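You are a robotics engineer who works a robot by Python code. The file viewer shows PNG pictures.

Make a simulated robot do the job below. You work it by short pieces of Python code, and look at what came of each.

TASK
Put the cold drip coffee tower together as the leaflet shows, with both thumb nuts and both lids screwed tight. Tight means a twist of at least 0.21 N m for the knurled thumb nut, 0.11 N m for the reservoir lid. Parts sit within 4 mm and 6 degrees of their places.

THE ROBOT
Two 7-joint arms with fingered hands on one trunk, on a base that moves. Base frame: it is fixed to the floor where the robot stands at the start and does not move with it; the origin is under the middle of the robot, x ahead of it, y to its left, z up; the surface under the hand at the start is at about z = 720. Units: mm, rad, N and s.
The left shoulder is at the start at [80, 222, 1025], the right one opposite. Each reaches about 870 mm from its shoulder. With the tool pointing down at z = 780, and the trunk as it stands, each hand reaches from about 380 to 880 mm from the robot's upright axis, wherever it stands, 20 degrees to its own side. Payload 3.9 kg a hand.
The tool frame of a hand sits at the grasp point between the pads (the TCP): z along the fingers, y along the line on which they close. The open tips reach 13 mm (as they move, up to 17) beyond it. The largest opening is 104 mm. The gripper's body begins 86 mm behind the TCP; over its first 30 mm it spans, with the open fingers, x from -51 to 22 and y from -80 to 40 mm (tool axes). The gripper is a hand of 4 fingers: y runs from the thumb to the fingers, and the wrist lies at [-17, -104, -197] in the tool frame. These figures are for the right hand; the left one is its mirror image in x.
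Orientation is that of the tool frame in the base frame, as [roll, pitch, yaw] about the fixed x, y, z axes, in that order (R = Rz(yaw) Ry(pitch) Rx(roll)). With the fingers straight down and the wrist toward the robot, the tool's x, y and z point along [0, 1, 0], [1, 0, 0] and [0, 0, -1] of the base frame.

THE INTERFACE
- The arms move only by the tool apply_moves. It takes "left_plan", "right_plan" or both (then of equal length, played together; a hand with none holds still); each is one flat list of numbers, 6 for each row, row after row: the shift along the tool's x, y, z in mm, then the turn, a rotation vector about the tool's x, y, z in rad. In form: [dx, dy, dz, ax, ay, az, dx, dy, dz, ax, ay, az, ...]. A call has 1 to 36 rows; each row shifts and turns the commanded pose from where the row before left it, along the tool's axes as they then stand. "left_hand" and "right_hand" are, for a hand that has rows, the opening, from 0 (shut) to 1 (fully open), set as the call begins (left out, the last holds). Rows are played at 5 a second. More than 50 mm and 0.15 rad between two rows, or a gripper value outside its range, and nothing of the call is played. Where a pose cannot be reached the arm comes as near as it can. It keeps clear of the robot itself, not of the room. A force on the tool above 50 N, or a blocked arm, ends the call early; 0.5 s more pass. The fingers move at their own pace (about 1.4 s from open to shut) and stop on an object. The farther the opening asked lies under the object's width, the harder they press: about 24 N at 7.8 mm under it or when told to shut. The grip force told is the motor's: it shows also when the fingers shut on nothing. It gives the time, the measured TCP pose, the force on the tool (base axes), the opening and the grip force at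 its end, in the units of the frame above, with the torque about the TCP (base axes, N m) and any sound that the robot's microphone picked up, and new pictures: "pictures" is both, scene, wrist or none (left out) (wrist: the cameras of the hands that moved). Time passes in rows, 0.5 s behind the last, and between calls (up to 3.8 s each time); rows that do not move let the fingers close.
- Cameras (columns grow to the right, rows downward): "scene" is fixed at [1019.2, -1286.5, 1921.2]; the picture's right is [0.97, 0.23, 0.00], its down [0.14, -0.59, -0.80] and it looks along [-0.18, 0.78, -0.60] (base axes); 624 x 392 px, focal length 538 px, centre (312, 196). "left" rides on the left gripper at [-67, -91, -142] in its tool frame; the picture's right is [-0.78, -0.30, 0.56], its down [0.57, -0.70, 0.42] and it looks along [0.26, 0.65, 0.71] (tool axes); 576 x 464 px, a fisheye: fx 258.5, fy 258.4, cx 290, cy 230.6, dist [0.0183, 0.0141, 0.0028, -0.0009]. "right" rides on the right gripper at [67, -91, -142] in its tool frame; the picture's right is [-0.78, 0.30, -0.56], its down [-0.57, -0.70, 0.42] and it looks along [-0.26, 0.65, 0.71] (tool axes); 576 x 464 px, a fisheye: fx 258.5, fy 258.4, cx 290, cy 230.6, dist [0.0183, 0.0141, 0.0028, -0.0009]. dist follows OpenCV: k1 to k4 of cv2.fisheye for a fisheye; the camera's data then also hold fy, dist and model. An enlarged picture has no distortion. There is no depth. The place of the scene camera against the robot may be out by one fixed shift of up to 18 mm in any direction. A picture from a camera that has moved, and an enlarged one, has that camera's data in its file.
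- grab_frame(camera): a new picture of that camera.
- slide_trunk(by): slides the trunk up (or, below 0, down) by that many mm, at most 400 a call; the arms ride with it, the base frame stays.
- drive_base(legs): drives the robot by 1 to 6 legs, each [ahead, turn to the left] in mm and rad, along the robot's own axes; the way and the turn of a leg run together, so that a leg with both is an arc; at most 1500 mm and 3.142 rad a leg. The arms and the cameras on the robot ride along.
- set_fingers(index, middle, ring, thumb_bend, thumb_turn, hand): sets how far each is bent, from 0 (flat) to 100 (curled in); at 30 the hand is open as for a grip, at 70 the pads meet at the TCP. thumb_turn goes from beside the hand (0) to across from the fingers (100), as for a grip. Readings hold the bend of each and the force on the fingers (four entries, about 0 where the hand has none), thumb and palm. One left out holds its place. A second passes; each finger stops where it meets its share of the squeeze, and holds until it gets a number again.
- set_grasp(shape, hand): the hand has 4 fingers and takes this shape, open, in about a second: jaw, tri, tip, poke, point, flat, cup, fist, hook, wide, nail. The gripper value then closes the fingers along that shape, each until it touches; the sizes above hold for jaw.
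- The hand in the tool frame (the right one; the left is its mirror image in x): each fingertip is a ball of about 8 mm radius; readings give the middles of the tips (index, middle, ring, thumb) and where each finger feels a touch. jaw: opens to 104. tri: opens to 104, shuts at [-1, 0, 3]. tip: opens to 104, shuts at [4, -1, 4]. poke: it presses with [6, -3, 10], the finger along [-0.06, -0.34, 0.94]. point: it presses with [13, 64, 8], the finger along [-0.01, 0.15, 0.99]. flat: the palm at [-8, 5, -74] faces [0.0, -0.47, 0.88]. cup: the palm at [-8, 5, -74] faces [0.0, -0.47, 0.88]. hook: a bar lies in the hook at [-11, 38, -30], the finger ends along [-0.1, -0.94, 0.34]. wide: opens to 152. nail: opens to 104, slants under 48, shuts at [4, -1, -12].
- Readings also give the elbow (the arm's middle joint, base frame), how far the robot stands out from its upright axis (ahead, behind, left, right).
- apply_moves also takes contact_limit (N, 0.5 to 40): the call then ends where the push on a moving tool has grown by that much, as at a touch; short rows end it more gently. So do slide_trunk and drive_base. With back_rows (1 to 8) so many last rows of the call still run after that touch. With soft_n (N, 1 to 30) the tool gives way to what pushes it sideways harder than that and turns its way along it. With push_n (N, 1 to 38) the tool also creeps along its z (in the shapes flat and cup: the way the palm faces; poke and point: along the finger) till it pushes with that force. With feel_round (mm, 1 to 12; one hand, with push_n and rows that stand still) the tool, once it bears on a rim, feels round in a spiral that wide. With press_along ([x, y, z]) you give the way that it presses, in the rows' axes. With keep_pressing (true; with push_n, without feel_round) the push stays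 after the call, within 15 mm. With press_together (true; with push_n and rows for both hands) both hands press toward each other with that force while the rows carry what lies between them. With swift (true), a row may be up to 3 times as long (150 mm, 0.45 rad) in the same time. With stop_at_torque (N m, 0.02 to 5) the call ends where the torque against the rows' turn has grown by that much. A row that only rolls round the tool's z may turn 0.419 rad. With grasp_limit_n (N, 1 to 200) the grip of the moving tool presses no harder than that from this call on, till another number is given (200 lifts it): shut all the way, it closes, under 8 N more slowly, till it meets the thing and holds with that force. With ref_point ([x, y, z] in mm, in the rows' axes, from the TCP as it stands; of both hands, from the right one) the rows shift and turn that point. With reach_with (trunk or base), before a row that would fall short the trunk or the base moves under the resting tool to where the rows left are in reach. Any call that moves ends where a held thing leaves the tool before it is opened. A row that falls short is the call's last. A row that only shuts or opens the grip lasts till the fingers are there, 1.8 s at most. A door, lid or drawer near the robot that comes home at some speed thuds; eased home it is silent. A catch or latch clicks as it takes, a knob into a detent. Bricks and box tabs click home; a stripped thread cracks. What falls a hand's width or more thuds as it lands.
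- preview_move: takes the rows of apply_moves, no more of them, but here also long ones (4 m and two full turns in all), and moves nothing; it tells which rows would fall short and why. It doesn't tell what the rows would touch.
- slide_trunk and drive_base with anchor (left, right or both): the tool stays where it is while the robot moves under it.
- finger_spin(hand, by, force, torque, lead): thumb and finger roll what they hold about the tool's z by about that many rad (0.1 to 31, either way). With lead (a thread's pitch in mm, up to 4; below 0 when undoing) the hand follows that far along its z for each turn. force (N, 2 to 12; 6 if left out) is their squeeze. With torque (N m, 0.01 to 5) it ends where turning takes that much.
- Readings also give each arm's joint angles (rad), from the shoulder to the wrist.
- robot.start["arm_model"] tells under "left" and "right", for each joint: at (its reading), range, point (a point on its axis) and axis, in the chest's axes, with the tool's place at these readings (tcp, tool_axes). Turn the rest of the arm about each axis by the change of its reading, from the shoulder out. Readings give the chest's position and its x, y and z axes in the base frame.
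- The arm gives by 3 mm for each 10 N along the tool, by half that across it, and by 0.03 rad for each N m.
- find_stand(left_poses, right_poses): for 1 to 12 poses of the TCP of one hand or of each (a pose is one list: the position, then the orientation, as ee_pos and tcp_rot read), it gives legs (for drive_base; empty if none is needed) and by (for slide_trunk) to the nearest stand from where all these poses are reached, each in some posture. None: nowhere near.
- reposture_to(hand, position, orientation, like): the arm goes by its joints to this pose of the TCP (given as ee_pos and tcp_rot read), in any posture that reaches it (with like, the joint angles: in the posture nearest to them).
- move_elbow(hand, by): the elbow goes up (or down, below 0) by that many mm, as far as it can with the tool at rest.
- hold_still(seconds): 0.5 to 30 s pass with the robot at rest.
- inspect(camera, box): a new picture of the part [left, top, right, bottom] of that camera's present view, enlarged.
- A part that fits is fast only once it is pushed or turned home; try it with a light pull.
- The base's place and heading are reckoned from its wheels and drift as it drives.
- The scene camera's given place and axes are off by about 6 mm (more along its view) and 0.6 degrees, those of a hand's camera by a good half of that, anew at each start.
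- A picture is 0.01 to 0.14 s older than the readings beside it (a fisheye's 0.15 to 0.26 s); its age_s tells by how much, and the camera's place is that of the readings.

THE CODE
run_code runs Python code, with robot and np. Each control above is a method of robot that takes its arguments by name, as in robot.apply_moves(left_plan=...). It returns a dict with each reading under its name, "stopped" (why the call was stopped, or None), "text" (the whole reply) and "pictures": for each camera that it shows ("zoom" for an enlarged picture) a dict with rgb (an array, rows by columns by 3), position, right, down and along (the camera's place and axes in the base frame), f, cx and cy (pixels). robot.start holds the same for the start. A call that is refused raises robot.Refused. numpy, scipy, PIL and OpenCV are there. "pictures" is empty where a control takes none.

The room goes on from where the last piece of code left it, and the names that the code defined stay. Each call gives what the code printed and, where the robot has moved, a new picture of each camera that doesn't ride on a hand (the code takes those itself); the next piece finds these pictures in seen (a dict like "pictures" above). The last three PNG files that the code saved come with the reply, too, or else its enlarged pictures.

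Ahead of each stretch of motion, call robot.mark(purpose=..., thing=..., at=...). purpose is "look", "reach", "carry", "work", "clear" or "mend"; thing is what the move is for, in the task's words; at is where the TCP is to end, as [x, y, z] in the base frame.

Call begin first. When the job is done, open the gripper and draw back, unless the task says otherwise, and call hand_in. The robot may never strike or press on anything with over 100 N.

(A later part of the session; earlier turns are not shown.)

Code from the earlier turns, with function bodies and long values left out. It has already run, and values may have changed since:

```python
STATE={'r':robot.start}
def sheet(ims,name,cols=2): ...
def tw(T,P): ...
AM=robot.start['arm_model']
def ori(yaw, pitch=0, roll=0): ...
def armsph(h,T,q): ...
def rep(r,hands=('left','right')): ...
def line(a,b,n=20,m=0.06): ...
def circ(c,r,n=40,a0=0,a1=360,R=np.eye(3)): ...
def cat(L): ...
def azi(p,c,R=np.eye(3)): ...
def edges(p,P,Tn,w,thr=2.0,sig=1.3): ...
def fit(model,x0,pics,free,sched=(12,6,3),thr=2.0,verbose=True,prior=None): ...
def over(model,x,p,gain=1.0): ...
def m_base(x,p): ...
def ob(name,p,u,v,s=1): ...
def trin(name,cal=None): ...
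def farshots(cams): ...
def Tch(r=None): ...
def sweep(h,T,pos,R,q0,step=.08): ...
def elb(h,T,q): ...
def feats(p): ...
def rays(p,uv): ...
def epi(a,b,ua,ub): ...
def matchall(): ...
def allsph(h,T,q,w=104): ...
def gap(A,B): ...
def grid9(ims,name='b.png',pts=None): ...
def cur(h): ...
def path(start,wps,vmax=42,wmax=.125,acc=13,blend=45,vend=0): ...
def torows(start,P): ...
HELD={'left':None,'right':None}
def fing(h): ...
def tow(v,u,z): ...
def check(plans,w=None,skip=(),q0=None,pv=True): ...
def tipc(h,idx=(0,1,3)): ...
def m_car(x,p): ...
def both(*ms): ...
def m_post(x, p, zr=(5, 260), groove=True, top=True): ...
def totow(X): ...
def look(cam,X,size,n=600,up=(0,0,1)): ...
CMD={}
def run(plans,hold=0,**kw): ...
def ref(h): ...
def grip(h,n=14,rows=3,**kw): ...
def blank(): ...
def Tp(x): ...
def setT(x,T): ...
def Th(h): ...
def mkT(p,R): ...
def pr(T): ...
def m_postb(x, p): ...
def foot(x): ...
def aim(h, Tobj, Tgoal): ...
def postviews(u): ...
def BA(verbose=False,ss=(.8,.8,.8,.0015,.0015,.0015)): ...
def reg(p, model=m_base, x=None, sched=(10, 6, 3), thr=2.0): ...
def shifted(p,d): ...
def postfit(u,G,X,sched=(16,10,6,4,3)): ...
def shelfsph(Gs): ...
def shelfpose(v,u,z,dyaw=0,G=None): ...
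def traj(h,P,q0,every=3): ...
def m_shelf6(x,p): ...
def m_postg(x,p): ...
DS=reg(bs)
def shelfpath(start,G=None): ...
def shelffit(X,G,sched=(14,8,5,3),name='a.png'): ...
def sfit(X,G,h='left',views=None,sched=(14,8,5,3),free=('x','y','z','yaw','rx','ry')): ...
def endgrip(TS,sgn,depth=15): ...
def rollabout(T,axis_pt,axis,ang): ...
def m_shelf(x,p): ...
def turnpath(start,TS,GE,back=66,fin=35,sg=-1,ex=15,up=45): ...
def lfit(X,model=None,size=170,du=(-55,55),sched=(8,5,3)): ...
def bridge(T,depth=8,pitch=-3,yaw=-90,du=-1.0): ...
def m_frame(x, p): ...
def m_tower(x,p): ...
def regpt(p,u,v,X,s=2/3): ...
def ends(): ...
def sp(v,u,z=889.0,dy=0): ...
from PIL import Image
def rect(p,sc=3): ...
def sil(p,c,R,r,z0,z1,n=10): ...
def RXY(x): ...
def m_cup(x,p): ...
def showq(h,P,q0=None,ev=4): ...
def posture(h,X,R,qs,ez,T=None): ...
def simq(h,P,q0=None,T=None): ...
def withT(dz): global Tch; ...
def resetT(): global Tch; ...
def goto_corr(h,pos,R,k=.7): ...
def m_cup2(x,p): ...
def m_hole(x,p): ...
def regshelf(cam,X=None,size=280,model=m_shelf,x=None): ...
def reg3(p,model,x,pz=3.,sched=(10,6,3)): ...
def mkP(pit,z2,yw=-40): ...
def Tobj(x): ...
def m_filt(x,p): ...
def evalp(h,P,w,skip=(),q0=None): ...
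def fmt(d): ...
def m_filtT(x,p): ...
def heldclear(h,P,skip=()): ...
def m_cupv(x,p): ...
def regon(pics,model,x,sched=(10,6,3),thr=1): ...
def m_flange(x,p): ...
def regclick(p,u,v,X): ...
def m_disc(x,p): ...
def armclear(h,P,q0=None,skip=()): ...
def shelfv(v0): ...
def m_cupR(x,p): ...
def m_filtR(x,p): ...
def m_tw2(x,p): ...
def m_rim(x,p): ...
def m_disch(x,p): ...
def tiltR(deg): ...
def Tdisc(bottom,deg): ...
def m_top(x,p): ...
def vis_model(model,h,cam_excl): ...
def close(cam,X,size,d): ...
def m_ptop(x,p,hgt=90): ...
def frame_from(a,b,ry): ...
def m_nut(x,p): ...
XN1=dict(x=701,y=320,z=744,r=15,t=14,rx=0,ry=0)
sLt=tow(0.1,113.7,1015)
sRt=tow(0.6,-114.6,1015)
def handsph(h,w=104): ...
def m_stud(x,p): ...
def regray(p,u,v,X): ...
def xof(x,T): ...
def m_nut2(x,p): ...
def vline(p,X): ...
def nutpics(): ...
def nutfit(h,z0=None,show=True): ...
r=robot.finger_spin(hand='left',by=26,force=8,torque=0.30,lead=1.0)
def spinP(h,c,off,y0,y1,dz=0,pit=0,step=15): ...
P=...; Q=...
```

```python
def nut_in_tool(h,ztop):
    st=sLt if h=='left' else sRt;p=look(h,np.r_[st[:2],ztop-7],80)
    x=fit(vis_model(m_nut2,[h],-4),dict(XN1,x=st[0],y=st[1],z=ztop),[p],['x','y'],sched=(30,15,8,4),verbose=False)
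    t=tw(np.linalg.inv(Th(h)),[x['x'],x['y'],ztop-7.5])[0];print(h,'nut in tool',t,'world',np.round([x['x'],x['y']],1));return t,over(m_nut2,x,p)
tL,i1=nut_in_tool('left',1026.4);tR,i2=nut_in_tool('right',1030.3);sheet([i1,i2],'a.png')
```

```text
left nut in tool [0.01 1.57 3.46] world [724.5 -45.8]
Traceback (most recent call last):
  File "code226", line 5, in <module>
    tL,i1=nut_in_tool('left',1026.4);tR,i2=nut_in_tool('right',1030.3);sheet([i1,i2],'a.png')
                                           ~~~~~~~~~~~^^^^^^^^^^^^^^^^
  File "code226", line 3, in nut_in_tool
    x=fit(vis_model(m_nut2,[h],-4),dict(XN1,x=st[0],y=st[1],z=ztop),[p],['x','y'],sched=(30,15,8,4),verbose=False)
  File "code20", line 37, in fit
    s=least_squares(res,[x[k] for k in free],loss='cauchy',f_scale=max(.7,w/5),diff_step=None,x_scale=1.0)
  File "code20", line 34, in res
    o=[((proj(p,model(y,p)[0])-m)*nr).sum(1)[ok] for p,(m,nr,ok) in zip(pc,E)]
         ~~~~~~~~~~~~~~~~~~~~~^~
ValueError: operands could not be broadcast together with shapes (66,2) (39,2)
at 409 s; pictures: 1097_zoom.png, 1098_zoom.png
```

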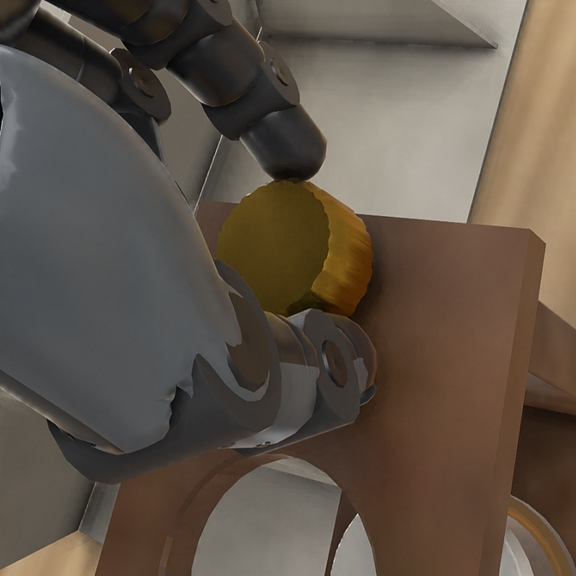

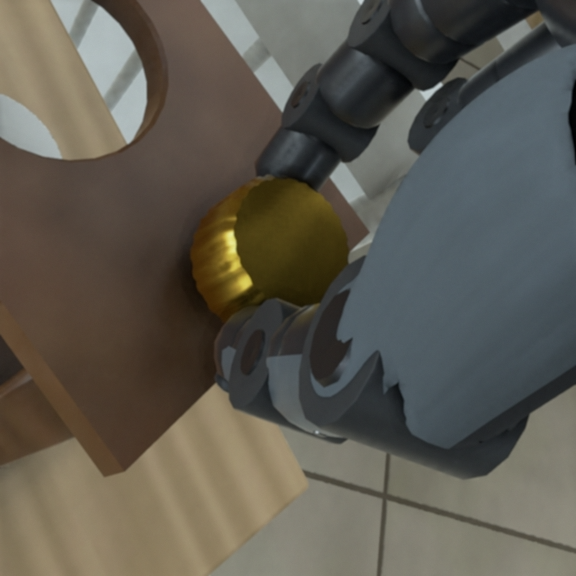

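```python
import inspect as _I
pR,pLf=nutpics()
s=robot.grab_frame(camera='scene')['pictures']['scene']
Image.fromarray(s['rgb']).resize((1248,784),Image.LANCZOS).save('b.png')
sheet([robot.grab_frame(camera=c)['pictures'][c] for c in('left','right')],'c.png',2)
fing('left');fing('right')
print(STATE['r']['text'][:1500])
```

```text
left tips [[-9.0, 22.2, 4.4], [10.6, -3.9, -46.7], [29.1, -6.6, -53.6], [-0.2, -23.9, 1.7]] ff [0.1, 0.0, 0.0, 0.0, 0.1, 0.0] bend [59.0, 93.0, 95.0, 58.0, 100.0] tip
right tips [[8.1, 18.2, 3.5], [-11.3, -2.5, -57.5], [-29.7, -4.1, -65.2], [-0.1, -21.4, 2.6]] ff [11.1, 0.1, 0.0, 0.1, 11.5, 0.0] bend [62.0, 100.0, 100.0, 60.0, 100.0] tip
t: 409.2
left_ee_pos: [725.2, -47.1, 1022.4]
left_tcp_rot: [-3.116, 0.025, -2.621]
left_contact_force: [0.1, 1.0, -0.3]
left_mean force: [-0.06, 0.04, 0.11]
left_ft_torque: [0.0, 0.0, -0.02]
left_grip_width: 32.7
left_gripper_force: 0.1
left_shape: tip
left_bend: [59.0, 93.0, 95.0, 58.0, 100.0]
left_finger forces: [0.1, 0.0, 0.0, 0.0, 0.1, 0.0]
left_fingertips: [[-9.0, 22.2, 4.4], [10.6, -3.9, -46.7], [29.1, -6.6, -53.6], [-0.2, -23.9, 1.7]]
left_joint angles: [1.557, 0.347, -1.438, 1.161, 1.838, -2.007, -2.756]
left_elbow: [610.1, 173.0, 1284.8]
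right_ee_pos: [695.8, -275.5, 1025.0]
right_tcp_rot: [-3.132, 0.004, 1.836]
right_contact_force: [-0.3, -0.1, -0.7]
right_mean force: [-0.15, -0.04, 0.26]
right_ft_torque: [0.01, 0.0, 0.0]
right_grip_width: 23.8
right_gripper_force: 11.8
right_shape: tip
right_bend: [62.0, 100.0, 100.0, 60.0, 100.0]
right_finger forces: [11.1, 0.1, 0.0, 0.1, 11.5, 0.0]
right_fingertips: [[8.1, 18.2, 3.5], [-11.3, -2.5, -57.5], [-29.7, -4.1, -65.2], [-0.1, -21.4, 2.6]]
right_touch: [[7.2, 12.8, 4.5], -, -, [1.3, -15.8, 3.2]]
right_joint angles: [1.403, 1.421, -1.628, 2.039, 1.257, -0.599, 0.55]
right_elbow: [284.2, -424.3, 1333.7]
trunk travel left (down, up): [-728.0, 212.0]
robot x, y, heading: [184.1, 86.0, -0.289]
stands out: [691.0, 235.0, 291.0, 540.0]
chest position: [186.7, 87.7, 1269.6]
chest axes: [[0.9578, -0.2874, -0.0002], [0.2874, 0.9578, 0.0002], [0.0001, -0.0002, 1.0]]
fingers rolled: 16.057
strokes: 6
at 409 s; pictures: a.png, b.png, c.png
```

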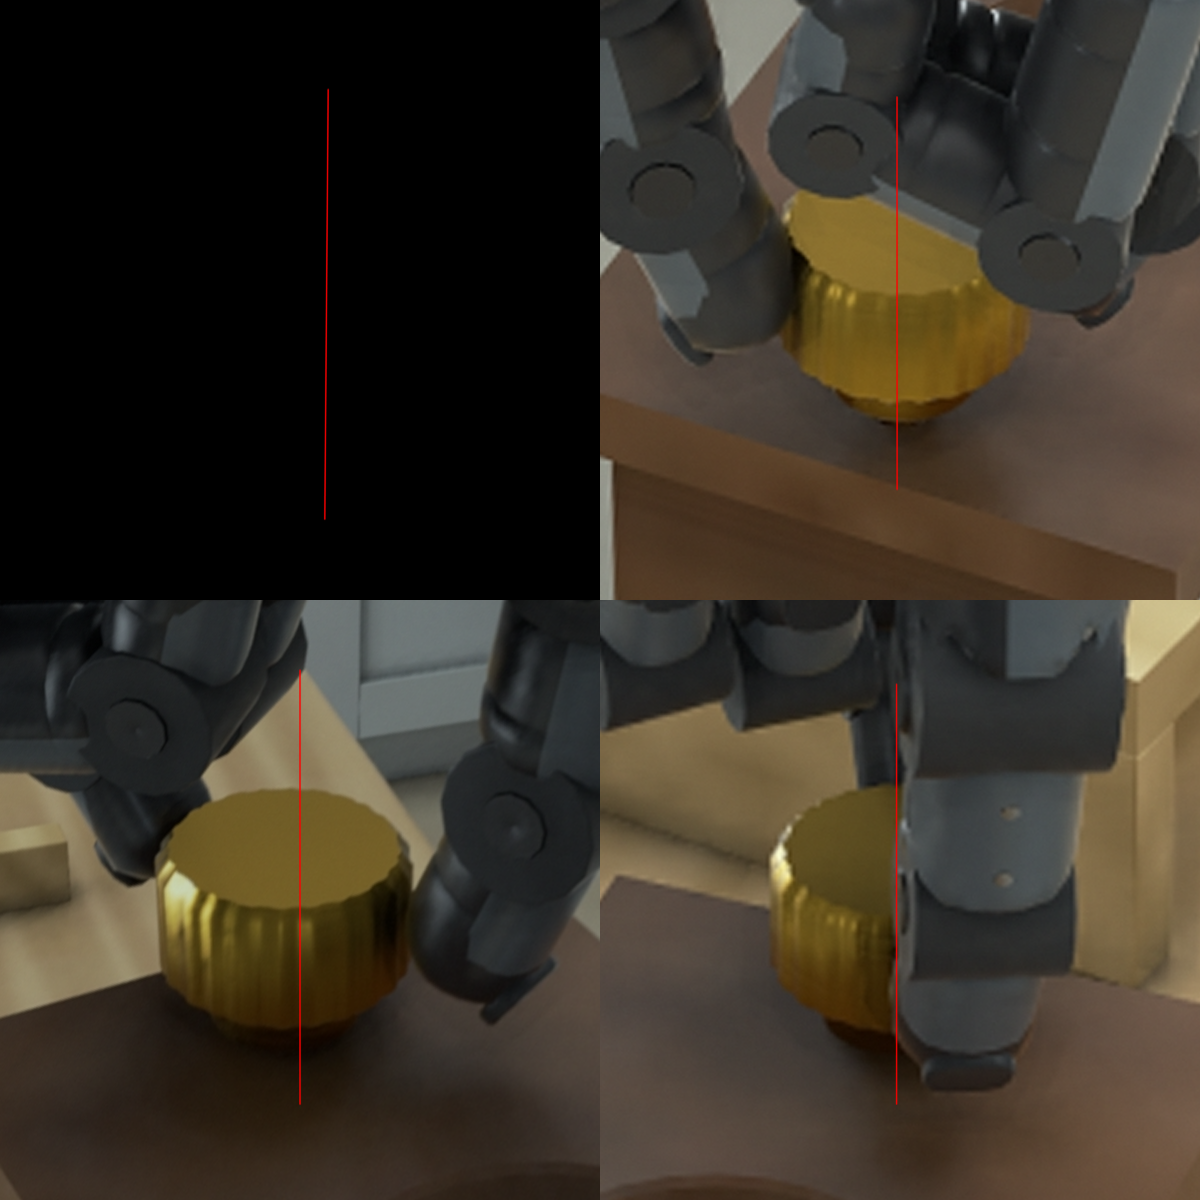

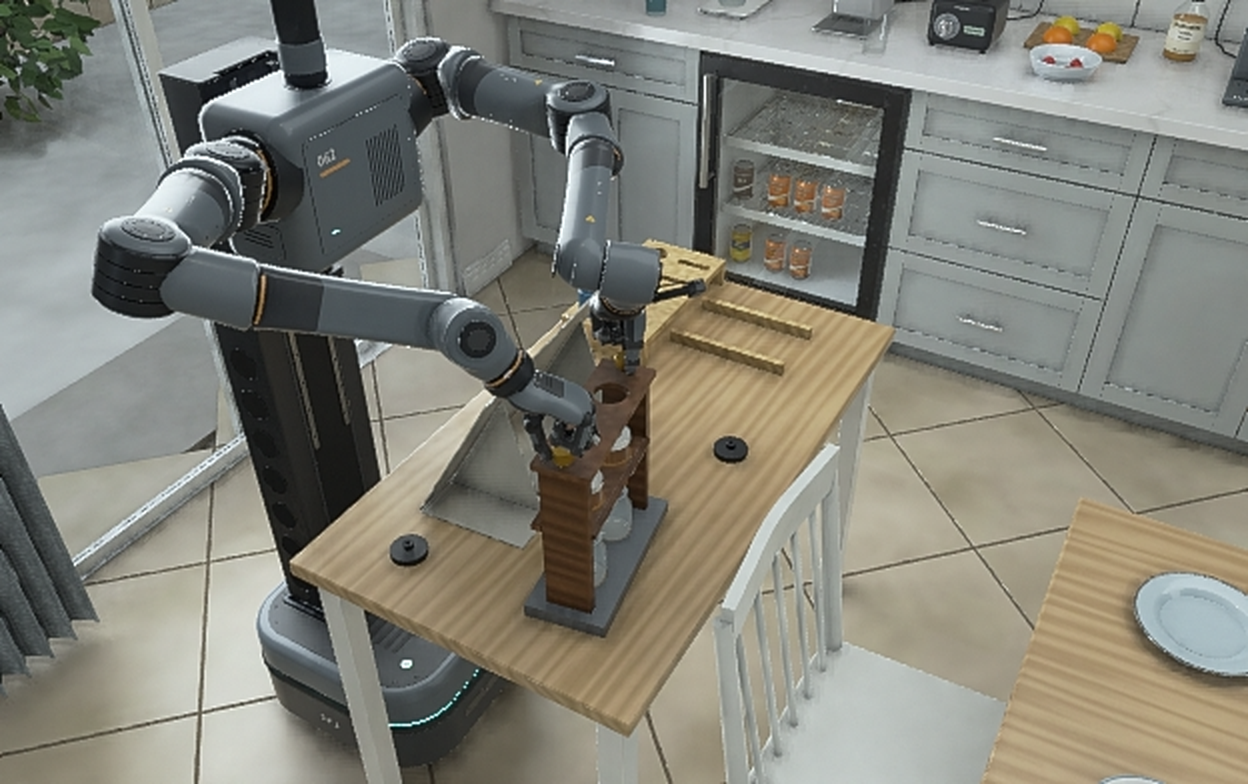

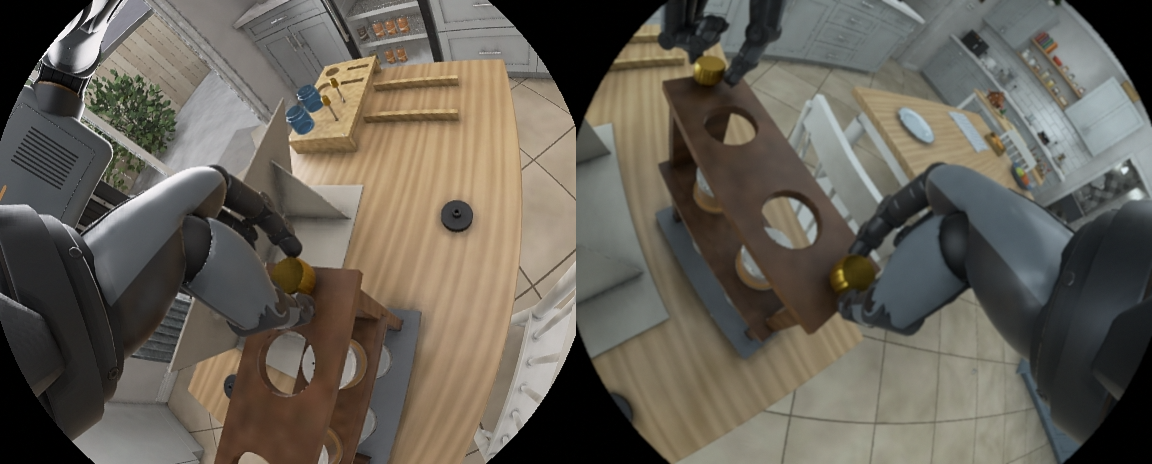

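```python
robot.mark(purpose='work',thing='knurled thumb nut (left)',at=[725,-47,1021])
r=robot.finger_spin(hand='left',by=12,force=12,torque=0.30,lead=1.0);rep(r);CMD.pop('left',None)
print(r['text'][:300]);print({k:v for k,v in r.items() if k not in robot.start and k not in('text','pictures')})
fing('left')
pR,pLf=nutpics()
```

```text
t 501.3 stopped the grip shut on nothing
  left [721.1, -68.4, 1023.5] yaw/pitch/roll -154.7 -1.0 1.8 F [2.2, -2.0, 0.5] M [-0.01, 0.01, -0.04] w 0.0 gf 20.1 
    q [1.3, 0.574, -1.079, 1.279, 2.0, -1.557, -1.484] elbow [620.6, 257.2, 1240.0]
  right [696.4, -274.3, 1025.4] yaw/pitch/roll 15.1 -0.5 -0.1 F [-1.7, 0.2, 0.0] M [0.04, -0.04, -0.03] w 26.7 gf 12.1 
    q [1.401, 1.419, -1.628, 2.04, 1.25, -0.6, 0.557] elbow [284.4, -420.6, 1331.2]
t: 501.3
left_ee_pos: [721.1, -68.4, 1023.5]
left_tcp_rot: [-3.124, -0.031, -1.13]
left_contact_force: [2.2, -2.0, 0.5]
left_mean force: [-0.87, -4.37, 0.19]
left_ft_torque: [-0.01, 0.01, -0.04]
left_grip_width: 0.0
left_gripper_force: 20.1
left_shape: tip
left_bend: [70.0, 93.0, 95.0, 70.0, 100.0]

{'left_mean force': [-0.87, -4.37, 0.19], 'left_touch': [None, None, None, [-5.5, -6.9, -0.5]], 'right_mean force': [0.05, 3.25, -0.29], 'right_touch': [[7.3, 12.7, 4.0], None, None, [1.2, -15.0, 1.1]], 'fingers rolled': 7.313, 'strokes': 8}
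left tips [[-6.6, 4.6, 3.8], [10.6, -3.9, -46.7], [29.1, -6.6, -53.6], [1.5, -8.4, 2.2]] ff [0.0, 0.0, 0.0, 0.0, 2.8, 0.0] bend [70.0, 93.0, 95.0, 70.0, 100.0] tip
at 501 s; pictures: scene, a.png
```

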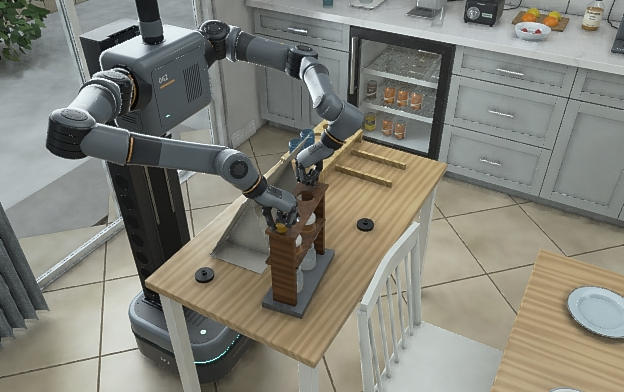

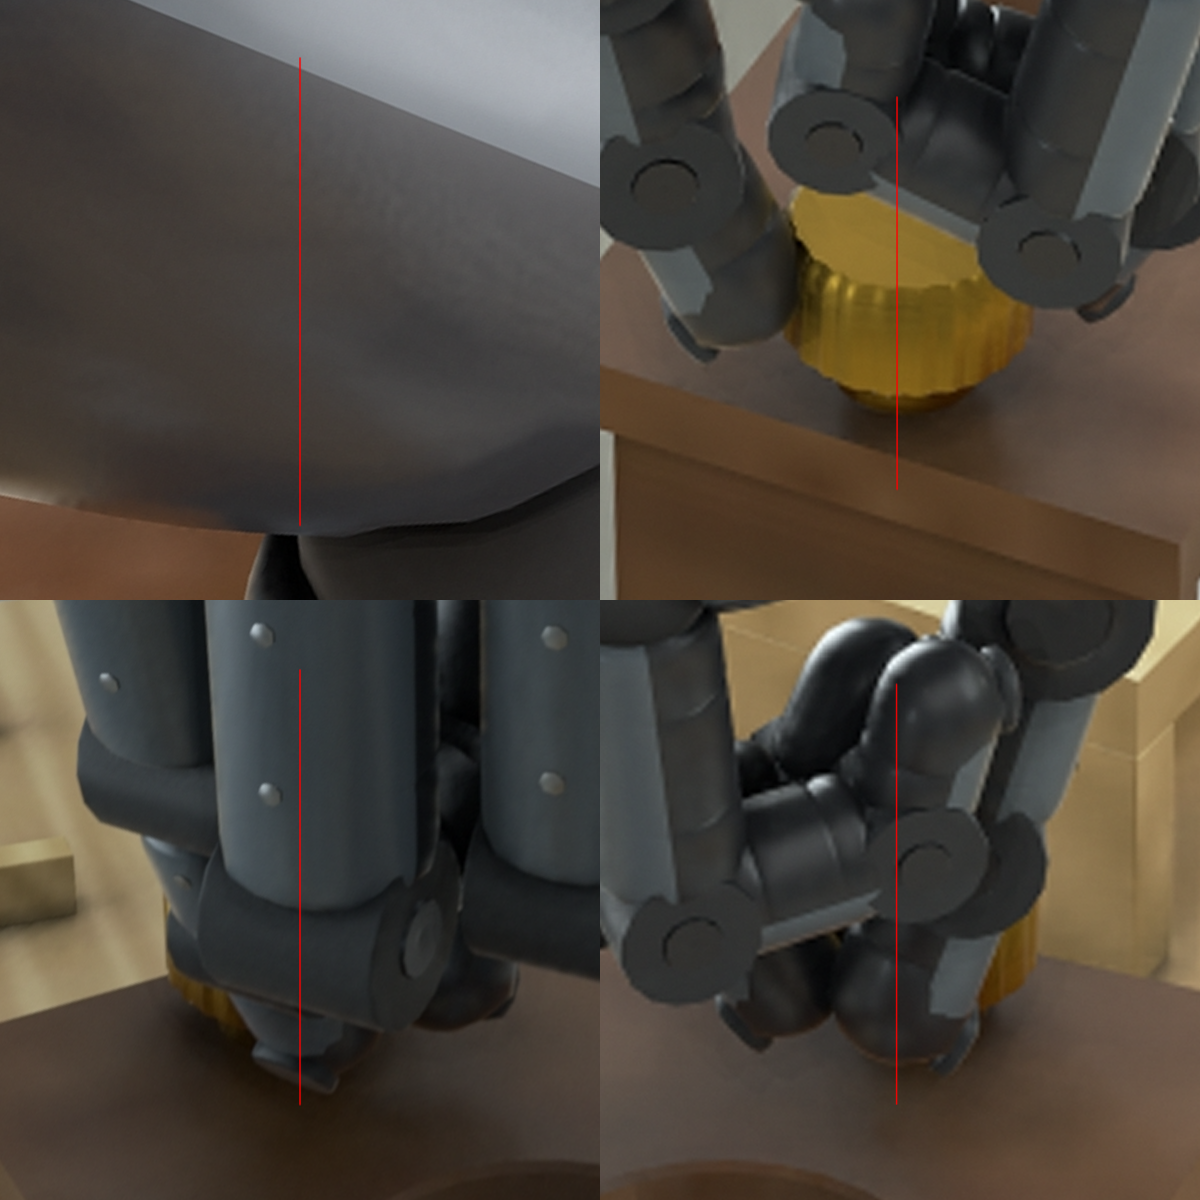

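```python
sheet([robot.grab_frame(camera=c)['pictures'][c] for c in('left','right')],'c.png',2)
pa=[close('left',sLt+[0,0,3],90,np.zeros(3)),close('right',sRt+[0,0,3],90,np.zeros(3)),close('scene',tow(0,0,900),480,DS),close('right',tow(0,60,960),300,np.zeros(3))]
sheet([vline(pa[0],sLt),vline(pa[1],sRt),pa[2],pa[3]],'a.png',2);blank()
print(r['text'])
```

```text
t: 501.3
left_ee_pos: [721.1, -68.4, 1023.5]
left_tcp_rot: [-3.124, -0.031, -1.13]
left_contact_force: [2.2, -2.0, 0.5]
left_mean force: [-0.87, -4.37, 0.19]
left_ft_torque: [-0.01, 0.01, -0.04]
left_grip_width: 0.0
left_gripper_force: 20.1
left_shape: tip
left_bend: [70.0, 93.0, 95.0, 70.0, 100.0]
left_finger forces: [0.0, 0.0, 0.0, 0.0, 2.8, 0.0]
left_fingertips: [[-6.6, 4.6, 3.8], [10.6, -3.9, -46.7], [29.1, -6.6, -53.6], [1.5, -8.4, 2.2]]
left_touch: [-, -, -, [-5.5, -6.9, -0.5]]
left_joint angles: [1.3, 0.574, -1.079, 1.279, 2.0, -1.557, -1.484]
left_elbow: [620.6, 257.2, 1240.0]
right_ee_pos: [696.4, -274.3, 1025.4]
right_tcp_rot: [-3.132, 0.002, 1.835]
right_contact_force: [-1.7, 0.2, 0.0]
right_mean force: [0.05, 3.25, -0.29]
right_ft_torque: [0.04, -0.04, -0.03]
right_grip_width: 26.7
right_gripper_force: 12.1
right_shape: tip
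right_bend: [62.0, 100.0, 100.0, 60.0, 100.0]
right_finger forces: [10.6, 0.0, 0.0, 0.1, 11.4, 0.0]
right_fingertips: [[8.1, 18.2, 3.5], [-11.3, -2.5, -57.5], [-29.7, -4.1, -65.2], [-0.2, -20.4, 2.6]]
right_touch: [[7.3, 12.7, 4.0], -, -, [1.2, -15.0, 1.1]]
right_joint angles: [1.401, 1.419, -1.628, 2.04, 1.25, -0.6, 0.557]
right_elbow: [284.4, -420.6, 1331.2]
trunk travel left (down, up): [-722.0, 218.0]
robot x, y, heading: [184.1, 86.0, -0.289]
stands out: [698.0, 235.0, 361.0, 540.0]
chest position: [186.7, 87.7, 1269.8]
chest axes: [[0.9578, -0.2873, -0.0001], [0.2873, 0.9578, 0.0002], [0.0001, -0.0002, 1.0]]
fingers rolled: 7.313
strokes: 8
stopped: the grip shut on nothing
at 501 s; pictures: c.png, a.png, n.png
```

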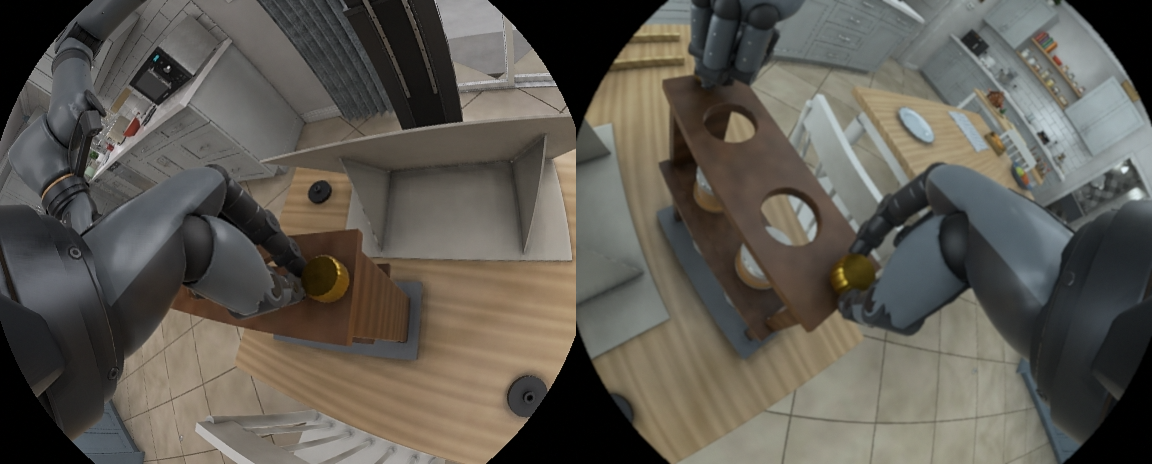

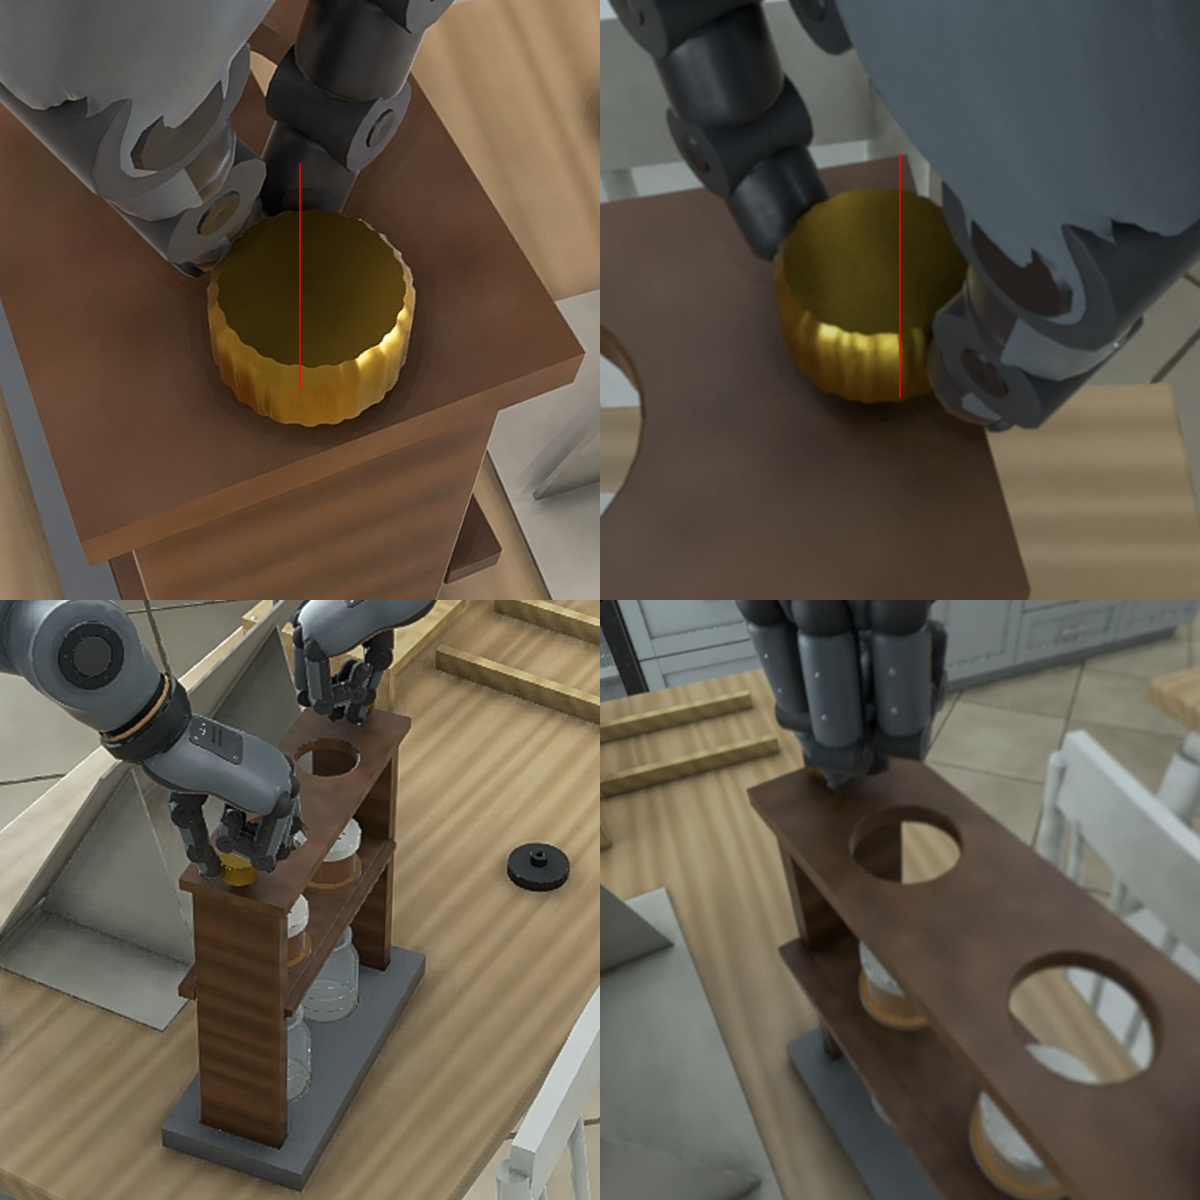

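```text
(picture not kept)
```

```python
HELD['left']=None;HELD['right']=None
p0,R0=cur('left')
P1=path((p0,R0),[(p0+R0[:,0]*6+[0,0,4],None,4),(p0+R0[:,0]*5+[0,0,26],ori(-145))],vmax=20,acc=8)
print(len(P1),fmt(evalp('left',P1,0,skip=('studL','top','postL'))))
q1=simq('left',P1)[0][-1]
cL=np.array([724.3,-46.8,1022.5])
P2=path(P1[-1],[(cL+[0,0,22],ori(-118),12),(cL,ori(-110))],vmax=30,acc=10)
print(len(P2),fmt(evalp('left',P2,60,skip=('studL','top','postL'),q0=q1)))
q2=showq('left',P2,q1,2)
P3=spinP('left',cL,[0,0,0],-110,-215,step=8)
showq('left',P3,q2,3)
check({'left':P1+P2+P3},skip=('studL','top','postL'))
```

```text
4 J4 1.32 J6 1.51 dq 0.08 lim 0.45 cl 81 em 0.0002 q [ 1.32  0.62 -1.06  1.32  2.03 -1.51 -1.3 ] el [ 624.  267. 1250.]
9 J4 1.73 J6 1.05 dq 0.11 lim 0.52 cl 74 em 0.0003 q [ 1.19  0.9  -1.12  1.73  1.84 -1.05 -0.7 ] el [ 611.  356. 1246.]
     2 [ 723.  -68. 1049.] [ 1.3   0.66 -1.06  1.39  2.02 -1.45 -1.22] [ 624.  282. 1249.]
     4 [ 724.  -57. 1047.] [ 1.26  0.77 -1.06  1.53  1.98 -1.3  -1.03] [ 620.  316. 1249.]
     6 [ 724.  -47. 1041.] [ 1.22  0.87 -1.08  1.67  1.92 -1.16 -0.83] [ 614.  345. 1251.]
     8 [ 724.  -47. 1026.] [ 1.19  0.9  -1.12  1.72  1.85 -1.07 -0.72] [ 611.  355. 1246.]
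     9 [ 724.  -47. 1022.] [ 1.19  0.9  -1.12  1.73  1.84 -1.05 -0.7 ] [ 611.  356. 1246.]
     3 [ 724.  -47. 1022.] [ 1.23  0.76 -1.08  1.51  1.99 -1.32 -1.13] [ 619.  316. 1240.]
     6 [ 724.  -47. 1022.] [ 1.29  0.61 -1.08  1.29  2.03 -1.59 -1.5 ] [ 623.  269. 1241.]
     9 [ 724.  -47. 1022.] [ 1.36  0.47 -1.11  1.11  2.   -1.82 -1.85] [ 620.  223. 1246.]
     12 [ 724.  -47. 1022.] [ 1.43  0.36 -1.2   1.    1.95 -1.98 -2.2 ] [ 612.  187. 1256.]
     14 [ 724.  -47. 1022.] [ 1.54  0.33 -1.39  0.99  2.01 -1.98 -2.45] [ 608.  169. 1279.]
rows 27 {('left', 'hand'): (81, 'stemL', 42, 'row 1'), ('left', 'arm'): (198, 'sheet', 8, 'row 17'), ('left', 'ik'): (0, 'row 27')} between arms 115
   left end q [ 1.54  0.33 -1.39  0.99  2.01 -1.98 -2.45] elbow [ 608.  169. 1279.] limit margin 0.03
   every row is in reach
at 501 s; pictures: scene
```

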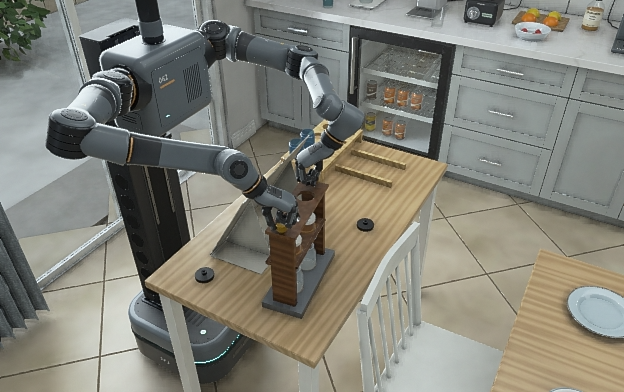

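```python
robot.mark(purpose='mend',thing='knurled thumb nut (left)',at=cL.tolist())
r=run({'left':P1})
r=robot.set_grasp(shape='tri',hand='left');rep(r,('left',))
P2=path(P1[-1],[(cL+[0,0,22],ori(-100),12),(cL,ori(-90))],vmax=30,acc=10)
print(fmt(evalp('left',P2,60,skip=('studL','top','postL'))))
r=run({'left':P2},left_hand=0.5);fing('left');print(r['right_contact_force'],r['right_ee_pos'])
pl=close('left',sLt+[0,0,3],90,np.zeros(3));pr_=close('right',sLt+[0,0,3],90,np.zeros(3));ps=close('scene',sLt+[0,0,3],90,DS);prr=close('scene',sRt+[0,0,3],90,DS)
xl=fit(vis_model(m_nut2,['left'],-4),dict(XN1,x=sLt[0],y=sLt[1],z=1025.6,rx=0,ry=0),[pl],['x','y'],sched=(25,12,6,3))
print('nut in tool',tw(np.linalg.inv(Th('left')),[xl['x'],xl['y'],1018]))
sheet([over(m_nut2,xl,pl),vline(pr_,sLt),vline(ps,sLt),vline(prr,sRt)],'a.png',2)
```

```text
t 502.6 stopped None
  left [723.0, -72.7, 1048.2] yaw/pitch/roll -144.9 -0.1 -0.1 F [-0.5, -0.9, -0.2] M [0.01, 0.01, 0.05] w 0.0 gf 12.2 
    q [1.309, 0.609, -1.052, 1.318, 2.014, -1.506, -1.304] elbow [623.7, 264.5, 1250.4]
   miss [-0.23  0.22 -1.45] [ 0.15 -0.01  0.11]
t 503.6 stopped None
  left [723.1, -72.6, 1048.0] yaw/pitch/roll -144.9 -0.1 -0.1 F [0.1, 0.1, -0.2] M [0.01, -0.02, -0.01] w 90.5 gf 0.0 
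    q [1.309, 0.609, -1.052, 1.318, 2.014, -1.506, -1.306] elbow [623.7, 264.5, 1250.4]
J4 1.9 J6 0.86 dq 0.15 lim 0.52 cl 71 em 0.0006 q [ 1.18  0.99 -1.2   1.9   1.56 -0.86 -0.19] el [ 603.  380. 1256.]
t 506.3 stopped None
  left [724.5, -46.7, 1022.0] yaw/pitch/roll -90.0 -0.2 0.2 F [0.1, -1.0, -0.1] M [-0.02, 0.03, 0.02] w 52.3 gf 0.1 
    q [1.166, 0.986, -1.197, 1.897, 1.548, -0.86, -0.194] elbow [603.0, 378.6, 1256.5]
   miss [ 0.2  0.1 -0.5] [ 0.21 -0.23  0.  ]
left tips [[-9.6, 34.0, 3.5], [10.8, 33.6, 4.0], [30.4, -6.9, -54.8], [-0.2, -35.5, 2.4]] ff [0.1, 0.1, 0.1, 0.0, 0.0, 0.1] bend [50.0, 50.0, 95.0, 51.0, 100.0] tri
[-1.4, -0.4, 1.0] [696.3, -274.2, 1025.8]
{'x': 724.43, 'y': -46.01} n [50] med 0.96
nut in tool [[-0.08 -0.68  4.  ]]
at 506 s; pictures: scene, a.png
```

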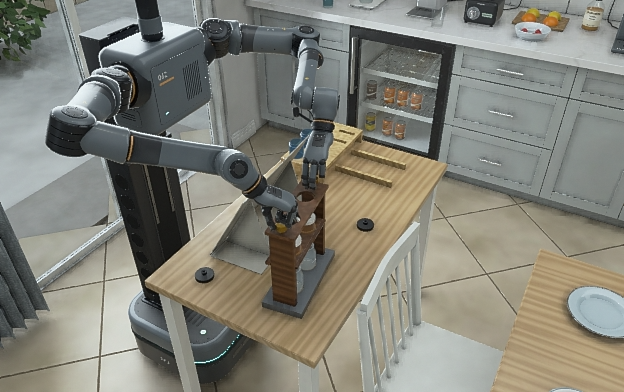

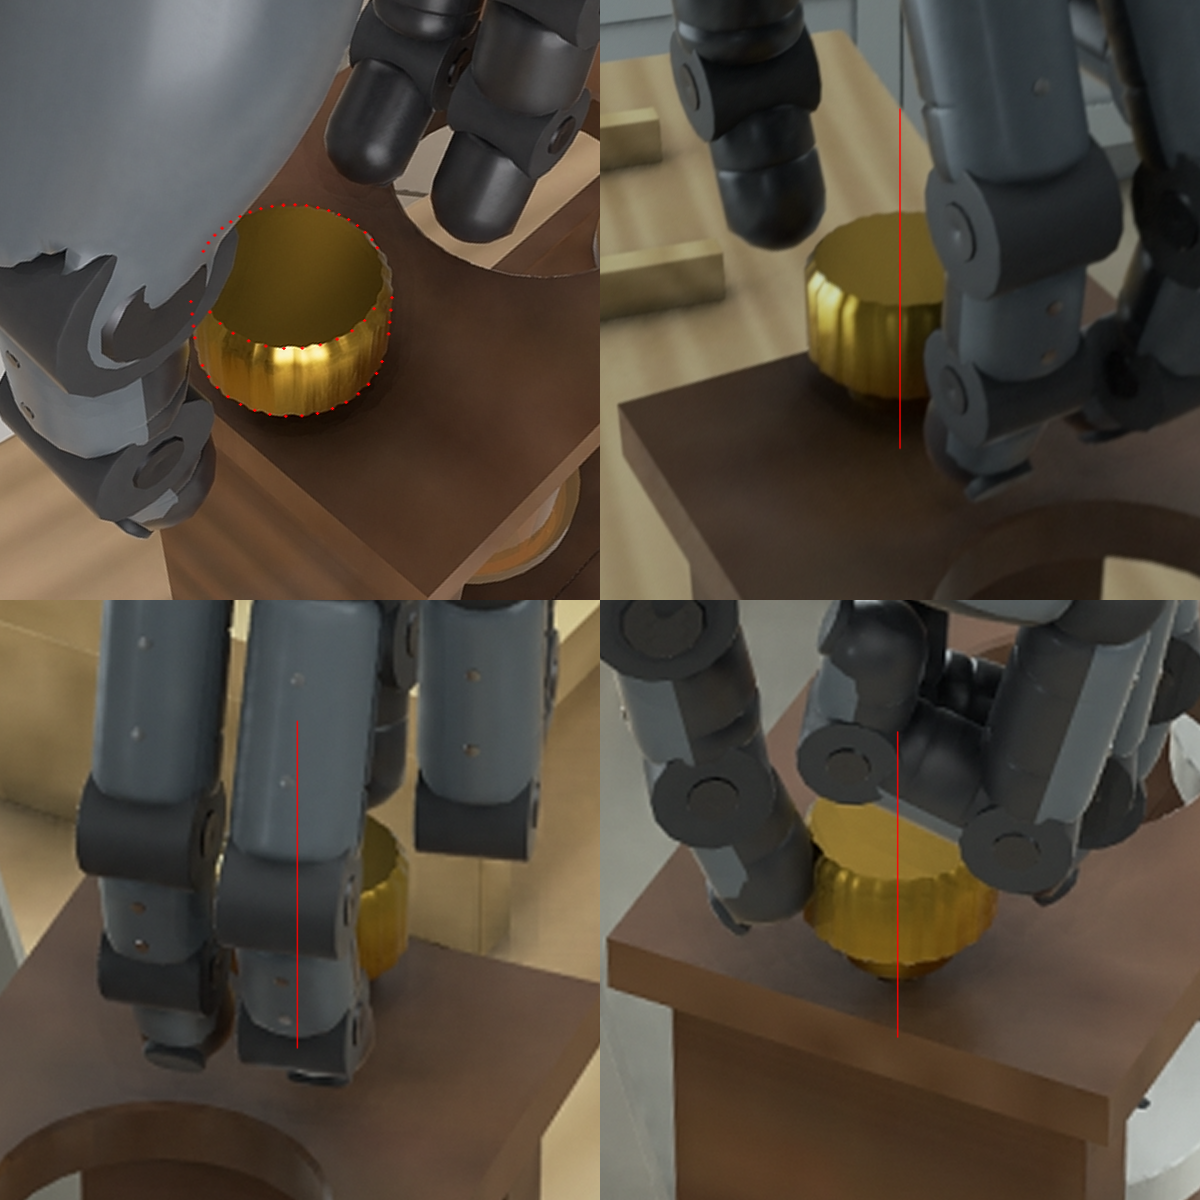

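```python
robot.mark(purpose='work',thing='knurled thumb nut (left)',at=cL.tolist())
r=grip('left',20,3);print(tipc('left'),r['left_mean force'],r['right_mean force'],r['left_ft_torque'])
c_,_=tipc('left');off=np.r_[c_[:2],0]
cw=ref('left')[0]+ref('left')[1]@off
P=spinP('left',cw,off,-90,-195,step=3.5)
print(len(P))
if np.linalg.norm(r['left_mean force'])<5:
    r=run({'left':P},stop_at_torque=0.30);fing('left');print(r['text'][-300:])
```

```text
t 508.6 stopped None
  left [724.2, -46.6, 1021.9] yaw/pitch/roll -90.2 -0.1 0.1 F [-0.2, 0.4, 0.3] M [-0.03, 0.0, -0.03] w 18.7 gf 20.1 
    q [1.166, 0.986, -1.197, 1.897, 1.55, -0.86, -0.197] elbow [603.0, 378.6, 1256.5]
   miss [-0.1  0.2 -0.6] [ 0.15 -0.06 -0.17]
   {'left_mean force': [-0.06, 0.09, 0.02], 'left_touch': [[-5.6, 11.4, 4.6], [9.4, 12.1, 3.9], None, [0.5, -15.5, 3.2]]}
left tips [[-8.1, 15.9, 4.1], [11.4, 17.6, 4.8], [30.4, -7.3, -61.3], [0.8, -21.2, 2.5]] ff [10.1, 9.4, 0.0, 0.0, 19.4, 0.0] bend [63.0, 63.0, 100.0, 61.0, 100.0] tri
(array([ 3.2 , -1.01,  3.8 ]), np.float64(20.334693518001533)) [-0.06, 0.09, 0.02] [-0.97, -0.29, 0.67] [-0.03, 0.0, -0.03]
30
t 511.7 stopped stopped in row 8 (left hand): the torque grew by the amount asked; the commanded pose is now the measured one
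  left [724.3, -45.8, 1021.6] yaw/pitch/roll -112.4 0.1 0.1 F [-0.4, 0.0, 0.1] M [-0.02, 0.0, 0.26] w 19.1 gf 19.5 
    q [1.18, 0.885, -1.117, 1.702, 1.855, -1.07, -0.757] elbow [611.6, 354.5, 1244.3]
   {'left_touch': [[-4.4, 12.6, 3.4], [9.1, 12.6, 4.3], None, [-1.1, -14.7, 2.8]], 'stopped in row 8 (left hand)': 'the torque grew by the amount asked; the commanded pose is now the measured one'}
left tips [[-7.4, 16.4, 4.3], [11.4, 17.6, 4.8], [29.9, -4.1, -65.5], [-1.0, -19.5, 3.8]] ff [9.0, 15.8, 0.0, 0.0, 22.7, 0.1] bend [63.0, 63.0, 100.0, 61.0, 100.0] tri
ding: [184.1, 86.0, -0.289]
stands out: [648.0, 235.0, 444.0, 540.0]
chest position: [186.0, 87.8, 1274.8]
chest axes: [[0.9578, -0.2873, 0.0002], [0.2873, 0.9578, 0.0], [-0.0002, 0.0, 1.0]]
stopped in row 8 (left hand): the torque grew by the amount asked; the commanded pose is now the measured one
at 512 s; pictures: scene
```

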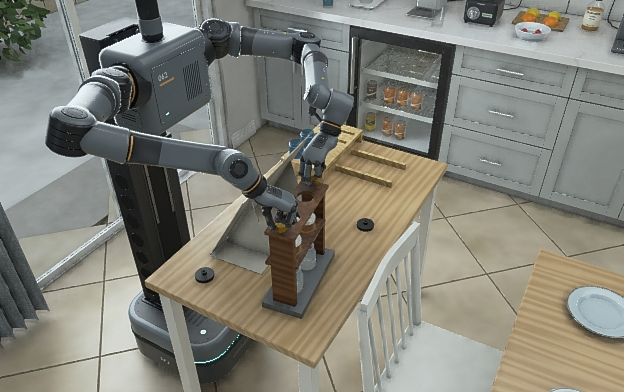

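```python
cR=cur('right')[0].copy()
Pa=spinP('right',cR,[0,0,0],15,-100,step=8)
qa=showq('right',Pa,None,2)
Pb=spinP('right',cR,[0,0,0],-100,150,step=10)
qb=showq('right',Pb,qa,2)
for y1 in(-60,-75,-90,-100):
    print(y1);check({'right':spinP('right',cR,[0,0,0],15,y1,step=8)},skip=('studR','top','postR'))
print(AM['right']['range'])
prr=close('scene',sRt+[0,0,3],70,DS);pl=close('left',sRt+[0,0,3],70,np.zeros(3));po=close('right',sRt+[0,0,3],70,np.zeros(3));p4=close('right',sLt+[0,0,3],70,np.zeros(3))
xr=fit(vis_model(m_nut2,['right'],-4),dict(XN1,x=sRt[0]-2,y=sRt[1]+1,z=1030.8,rx=0,ry=0),[po],['x','y'],sched=(25,12,6,3))
print('nut in tool',tw(np.linalg.inv(Th('right')),[xr['x'],xr['y'],1023]),sRt)
sheet([vline(prr,sRt),vline(pl,sRt),over(m_nut2,xr,po),p4],'a.png',2)
```

```text
2 [ 696. -274. 1026.] [ 1.35  1.41 -1.63  2.09  0.93 -0.71  1.04] [ 285. -425. 1329.]
     4 [ 696. -274. 1026.] [ 1.33  1.36 -1.6   2.11  0.81 -0.91  1.37] [ 295. -423. 1322.]
     6 [ 696. -274. 1026.] [ 1.34  1.3  -1.59  2.11  0.78 -1.13  1.63] [ 313. -418. 1316.]
     8 [ 696. -274. 1026.] [ 1.35  1.21 -1.58  2.08  0.83 -1.34  1.87] [ 335. -408. 1311.]
     10 [ 696. -274. 1026.] [ 1.37  1.12 -1.55  2.01  0.91 -1.52  2.08] [ 359. -396. 1305.]
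     12 [ 696. -274. 1026.] [ 1.37  1.03 -1.52  1.93  1.02 -1.68  2.28] [ 381. -382. 1298.]
     14 [ 696. -274. 1026.] [ 1.38  0.94 -1.49  1.81  1.14 -1.82  2.48] [ 400. -367. 1291.]
     15 [ 696. -274. 1026.] [ 1.37  0.9  -1.46  1.75  1.2  -1.87  2.57] [ 408. -359. 1287.]
     2 [ 696. -274. 1026.] [ 1.37  1.01 -1.52  1.91  1.04 -1.71  2.32] [ 385. -379. 1297.]
     4 [ 696. -274. 1026.] [ 1.36  1.13 -1.55  2.02  0.9  -1.5   2.06] [ 356. -398. 1305.]
     6 [ 696. -274. 1026.] [ 1.34  1.25 -1.58  2.09  0.8  -1.25  1.77] [ 326. -413. 1312.]
     8 [ 696. -274. 1026.] [ 1.33  1.35 -1.59  2.11  0.79 -0.97  1.45] [ 299. -422. 1320.]
     10 [ 696. -274. 1026.] [ 1.35  1.41 -1.62  2.08  0.94 -0.71  1.03] [ 285. -425. 1329.]
     12 [ 696. -274. 1026.] [ 1.44  1.41 -1.67  2.01  1.36 -0.54  0.4 ] [ 286. -423. 1342.]
     14 [ 696. -274. 1026.] [ 1.43  1.36 -1.58  1.86  1.92 -0.63 -0.37] [ 301. -419. 1339.]
     16 [ 696. -274. 1026.] [ 1.36  1.27 -1.43  1.66  2.19 -0.89 -0.91] [ 323. -413. 1321.]
     18 [ 696. -274. 1026.] [ 1.33  1.14 -1.36  1.46  2.28 -1.17 -1.28] [ 354. -399. 1305.]
     20 [ 696. -274. 1026.] [ 1.35  1.   -1.32  1.26  2.28 -1.44 -1.58] [ 387. -377. 1294.]
     22 [ 696. -274. 1026.] [ 1.38  0.85 -1.32  1.09  2.23 -1.68 -1.87] [ 417. -350. 1287.]
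     24 [ 696. -274. 1026.] [ 1.41  0.74 -1.34  0.98  2.14 -1.86 -2.16] [ 440. -323. 1284.]
     25 [ 696. -274. 1026.] [ 1.42  0.69 -1.35  0.96  2.09 -1.92 -2.31] [ 448. -313. 1283.]
-60
rows 10 {('right', 'hand'): (83, 'stemR', 42, 'row 1'), ('right', 'arm'): (206, 'sheet', 15, 'row 8')} between arms 80
   right end q [ 1.36  1.13 -1.56  2.02  0.9  -1.5   2.06] elbow [ 356. -398. 1305.] limit margin 0.40
   every row is in reach
-75
rows 12 {('right', 'hand'): (82, 'stemR', 50, 'row 12'), ('right', 'arm'): (206, 'sheet', 15, 'row 8')} between arms 77
   right end q [ 1.37  1.04 -1.53  1.94  1.   -1.66  2.26] elbow [ 378. -384. 1299.] limit margin 0.34
   every row is in reach
-90
rows 14 {('right', 'hand'): (82, 'stemR', 50, 'row 12'), ('right', 'arm'): (200, 'studL', 15, 'row 14')} between arms 77
   right end q [ 1.38  0.95 -1.49  1.83  1.12 -1.8   2.45] elbow [ 397. -369. 1292.] limit margin 0.21
   every row is in reach
-100
rows 15 {('right', 'hand'): (82, 'stemR', 50, 'row 12'), ('right', 'arm'): (197, 'studL', 15, 'row 15')} between arms 77
   right end q [ 1.37  0.9  -1.46  1.75  1.2  -1.87  2.57] elbow [ 408. -359. 1287.] limit margin 0.13
   every row is in reach
[[-1.15192, 2.96706], [-0.40143, 2.56563], [-2.56563, 2.56563], [0.03491, 2.51327], [-2.86234, 2.86234], [-2.00713, 2.00713], [-3.00197, 3.00197]]
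{'x': 691.63, 'y': -270.66} n [32] med 1.19
nut in tool [[ 4.52 -3.49  2.72]] [ 693.73 -274.01 1015.  ]
at 512 s; pictures: scene, a.png
```

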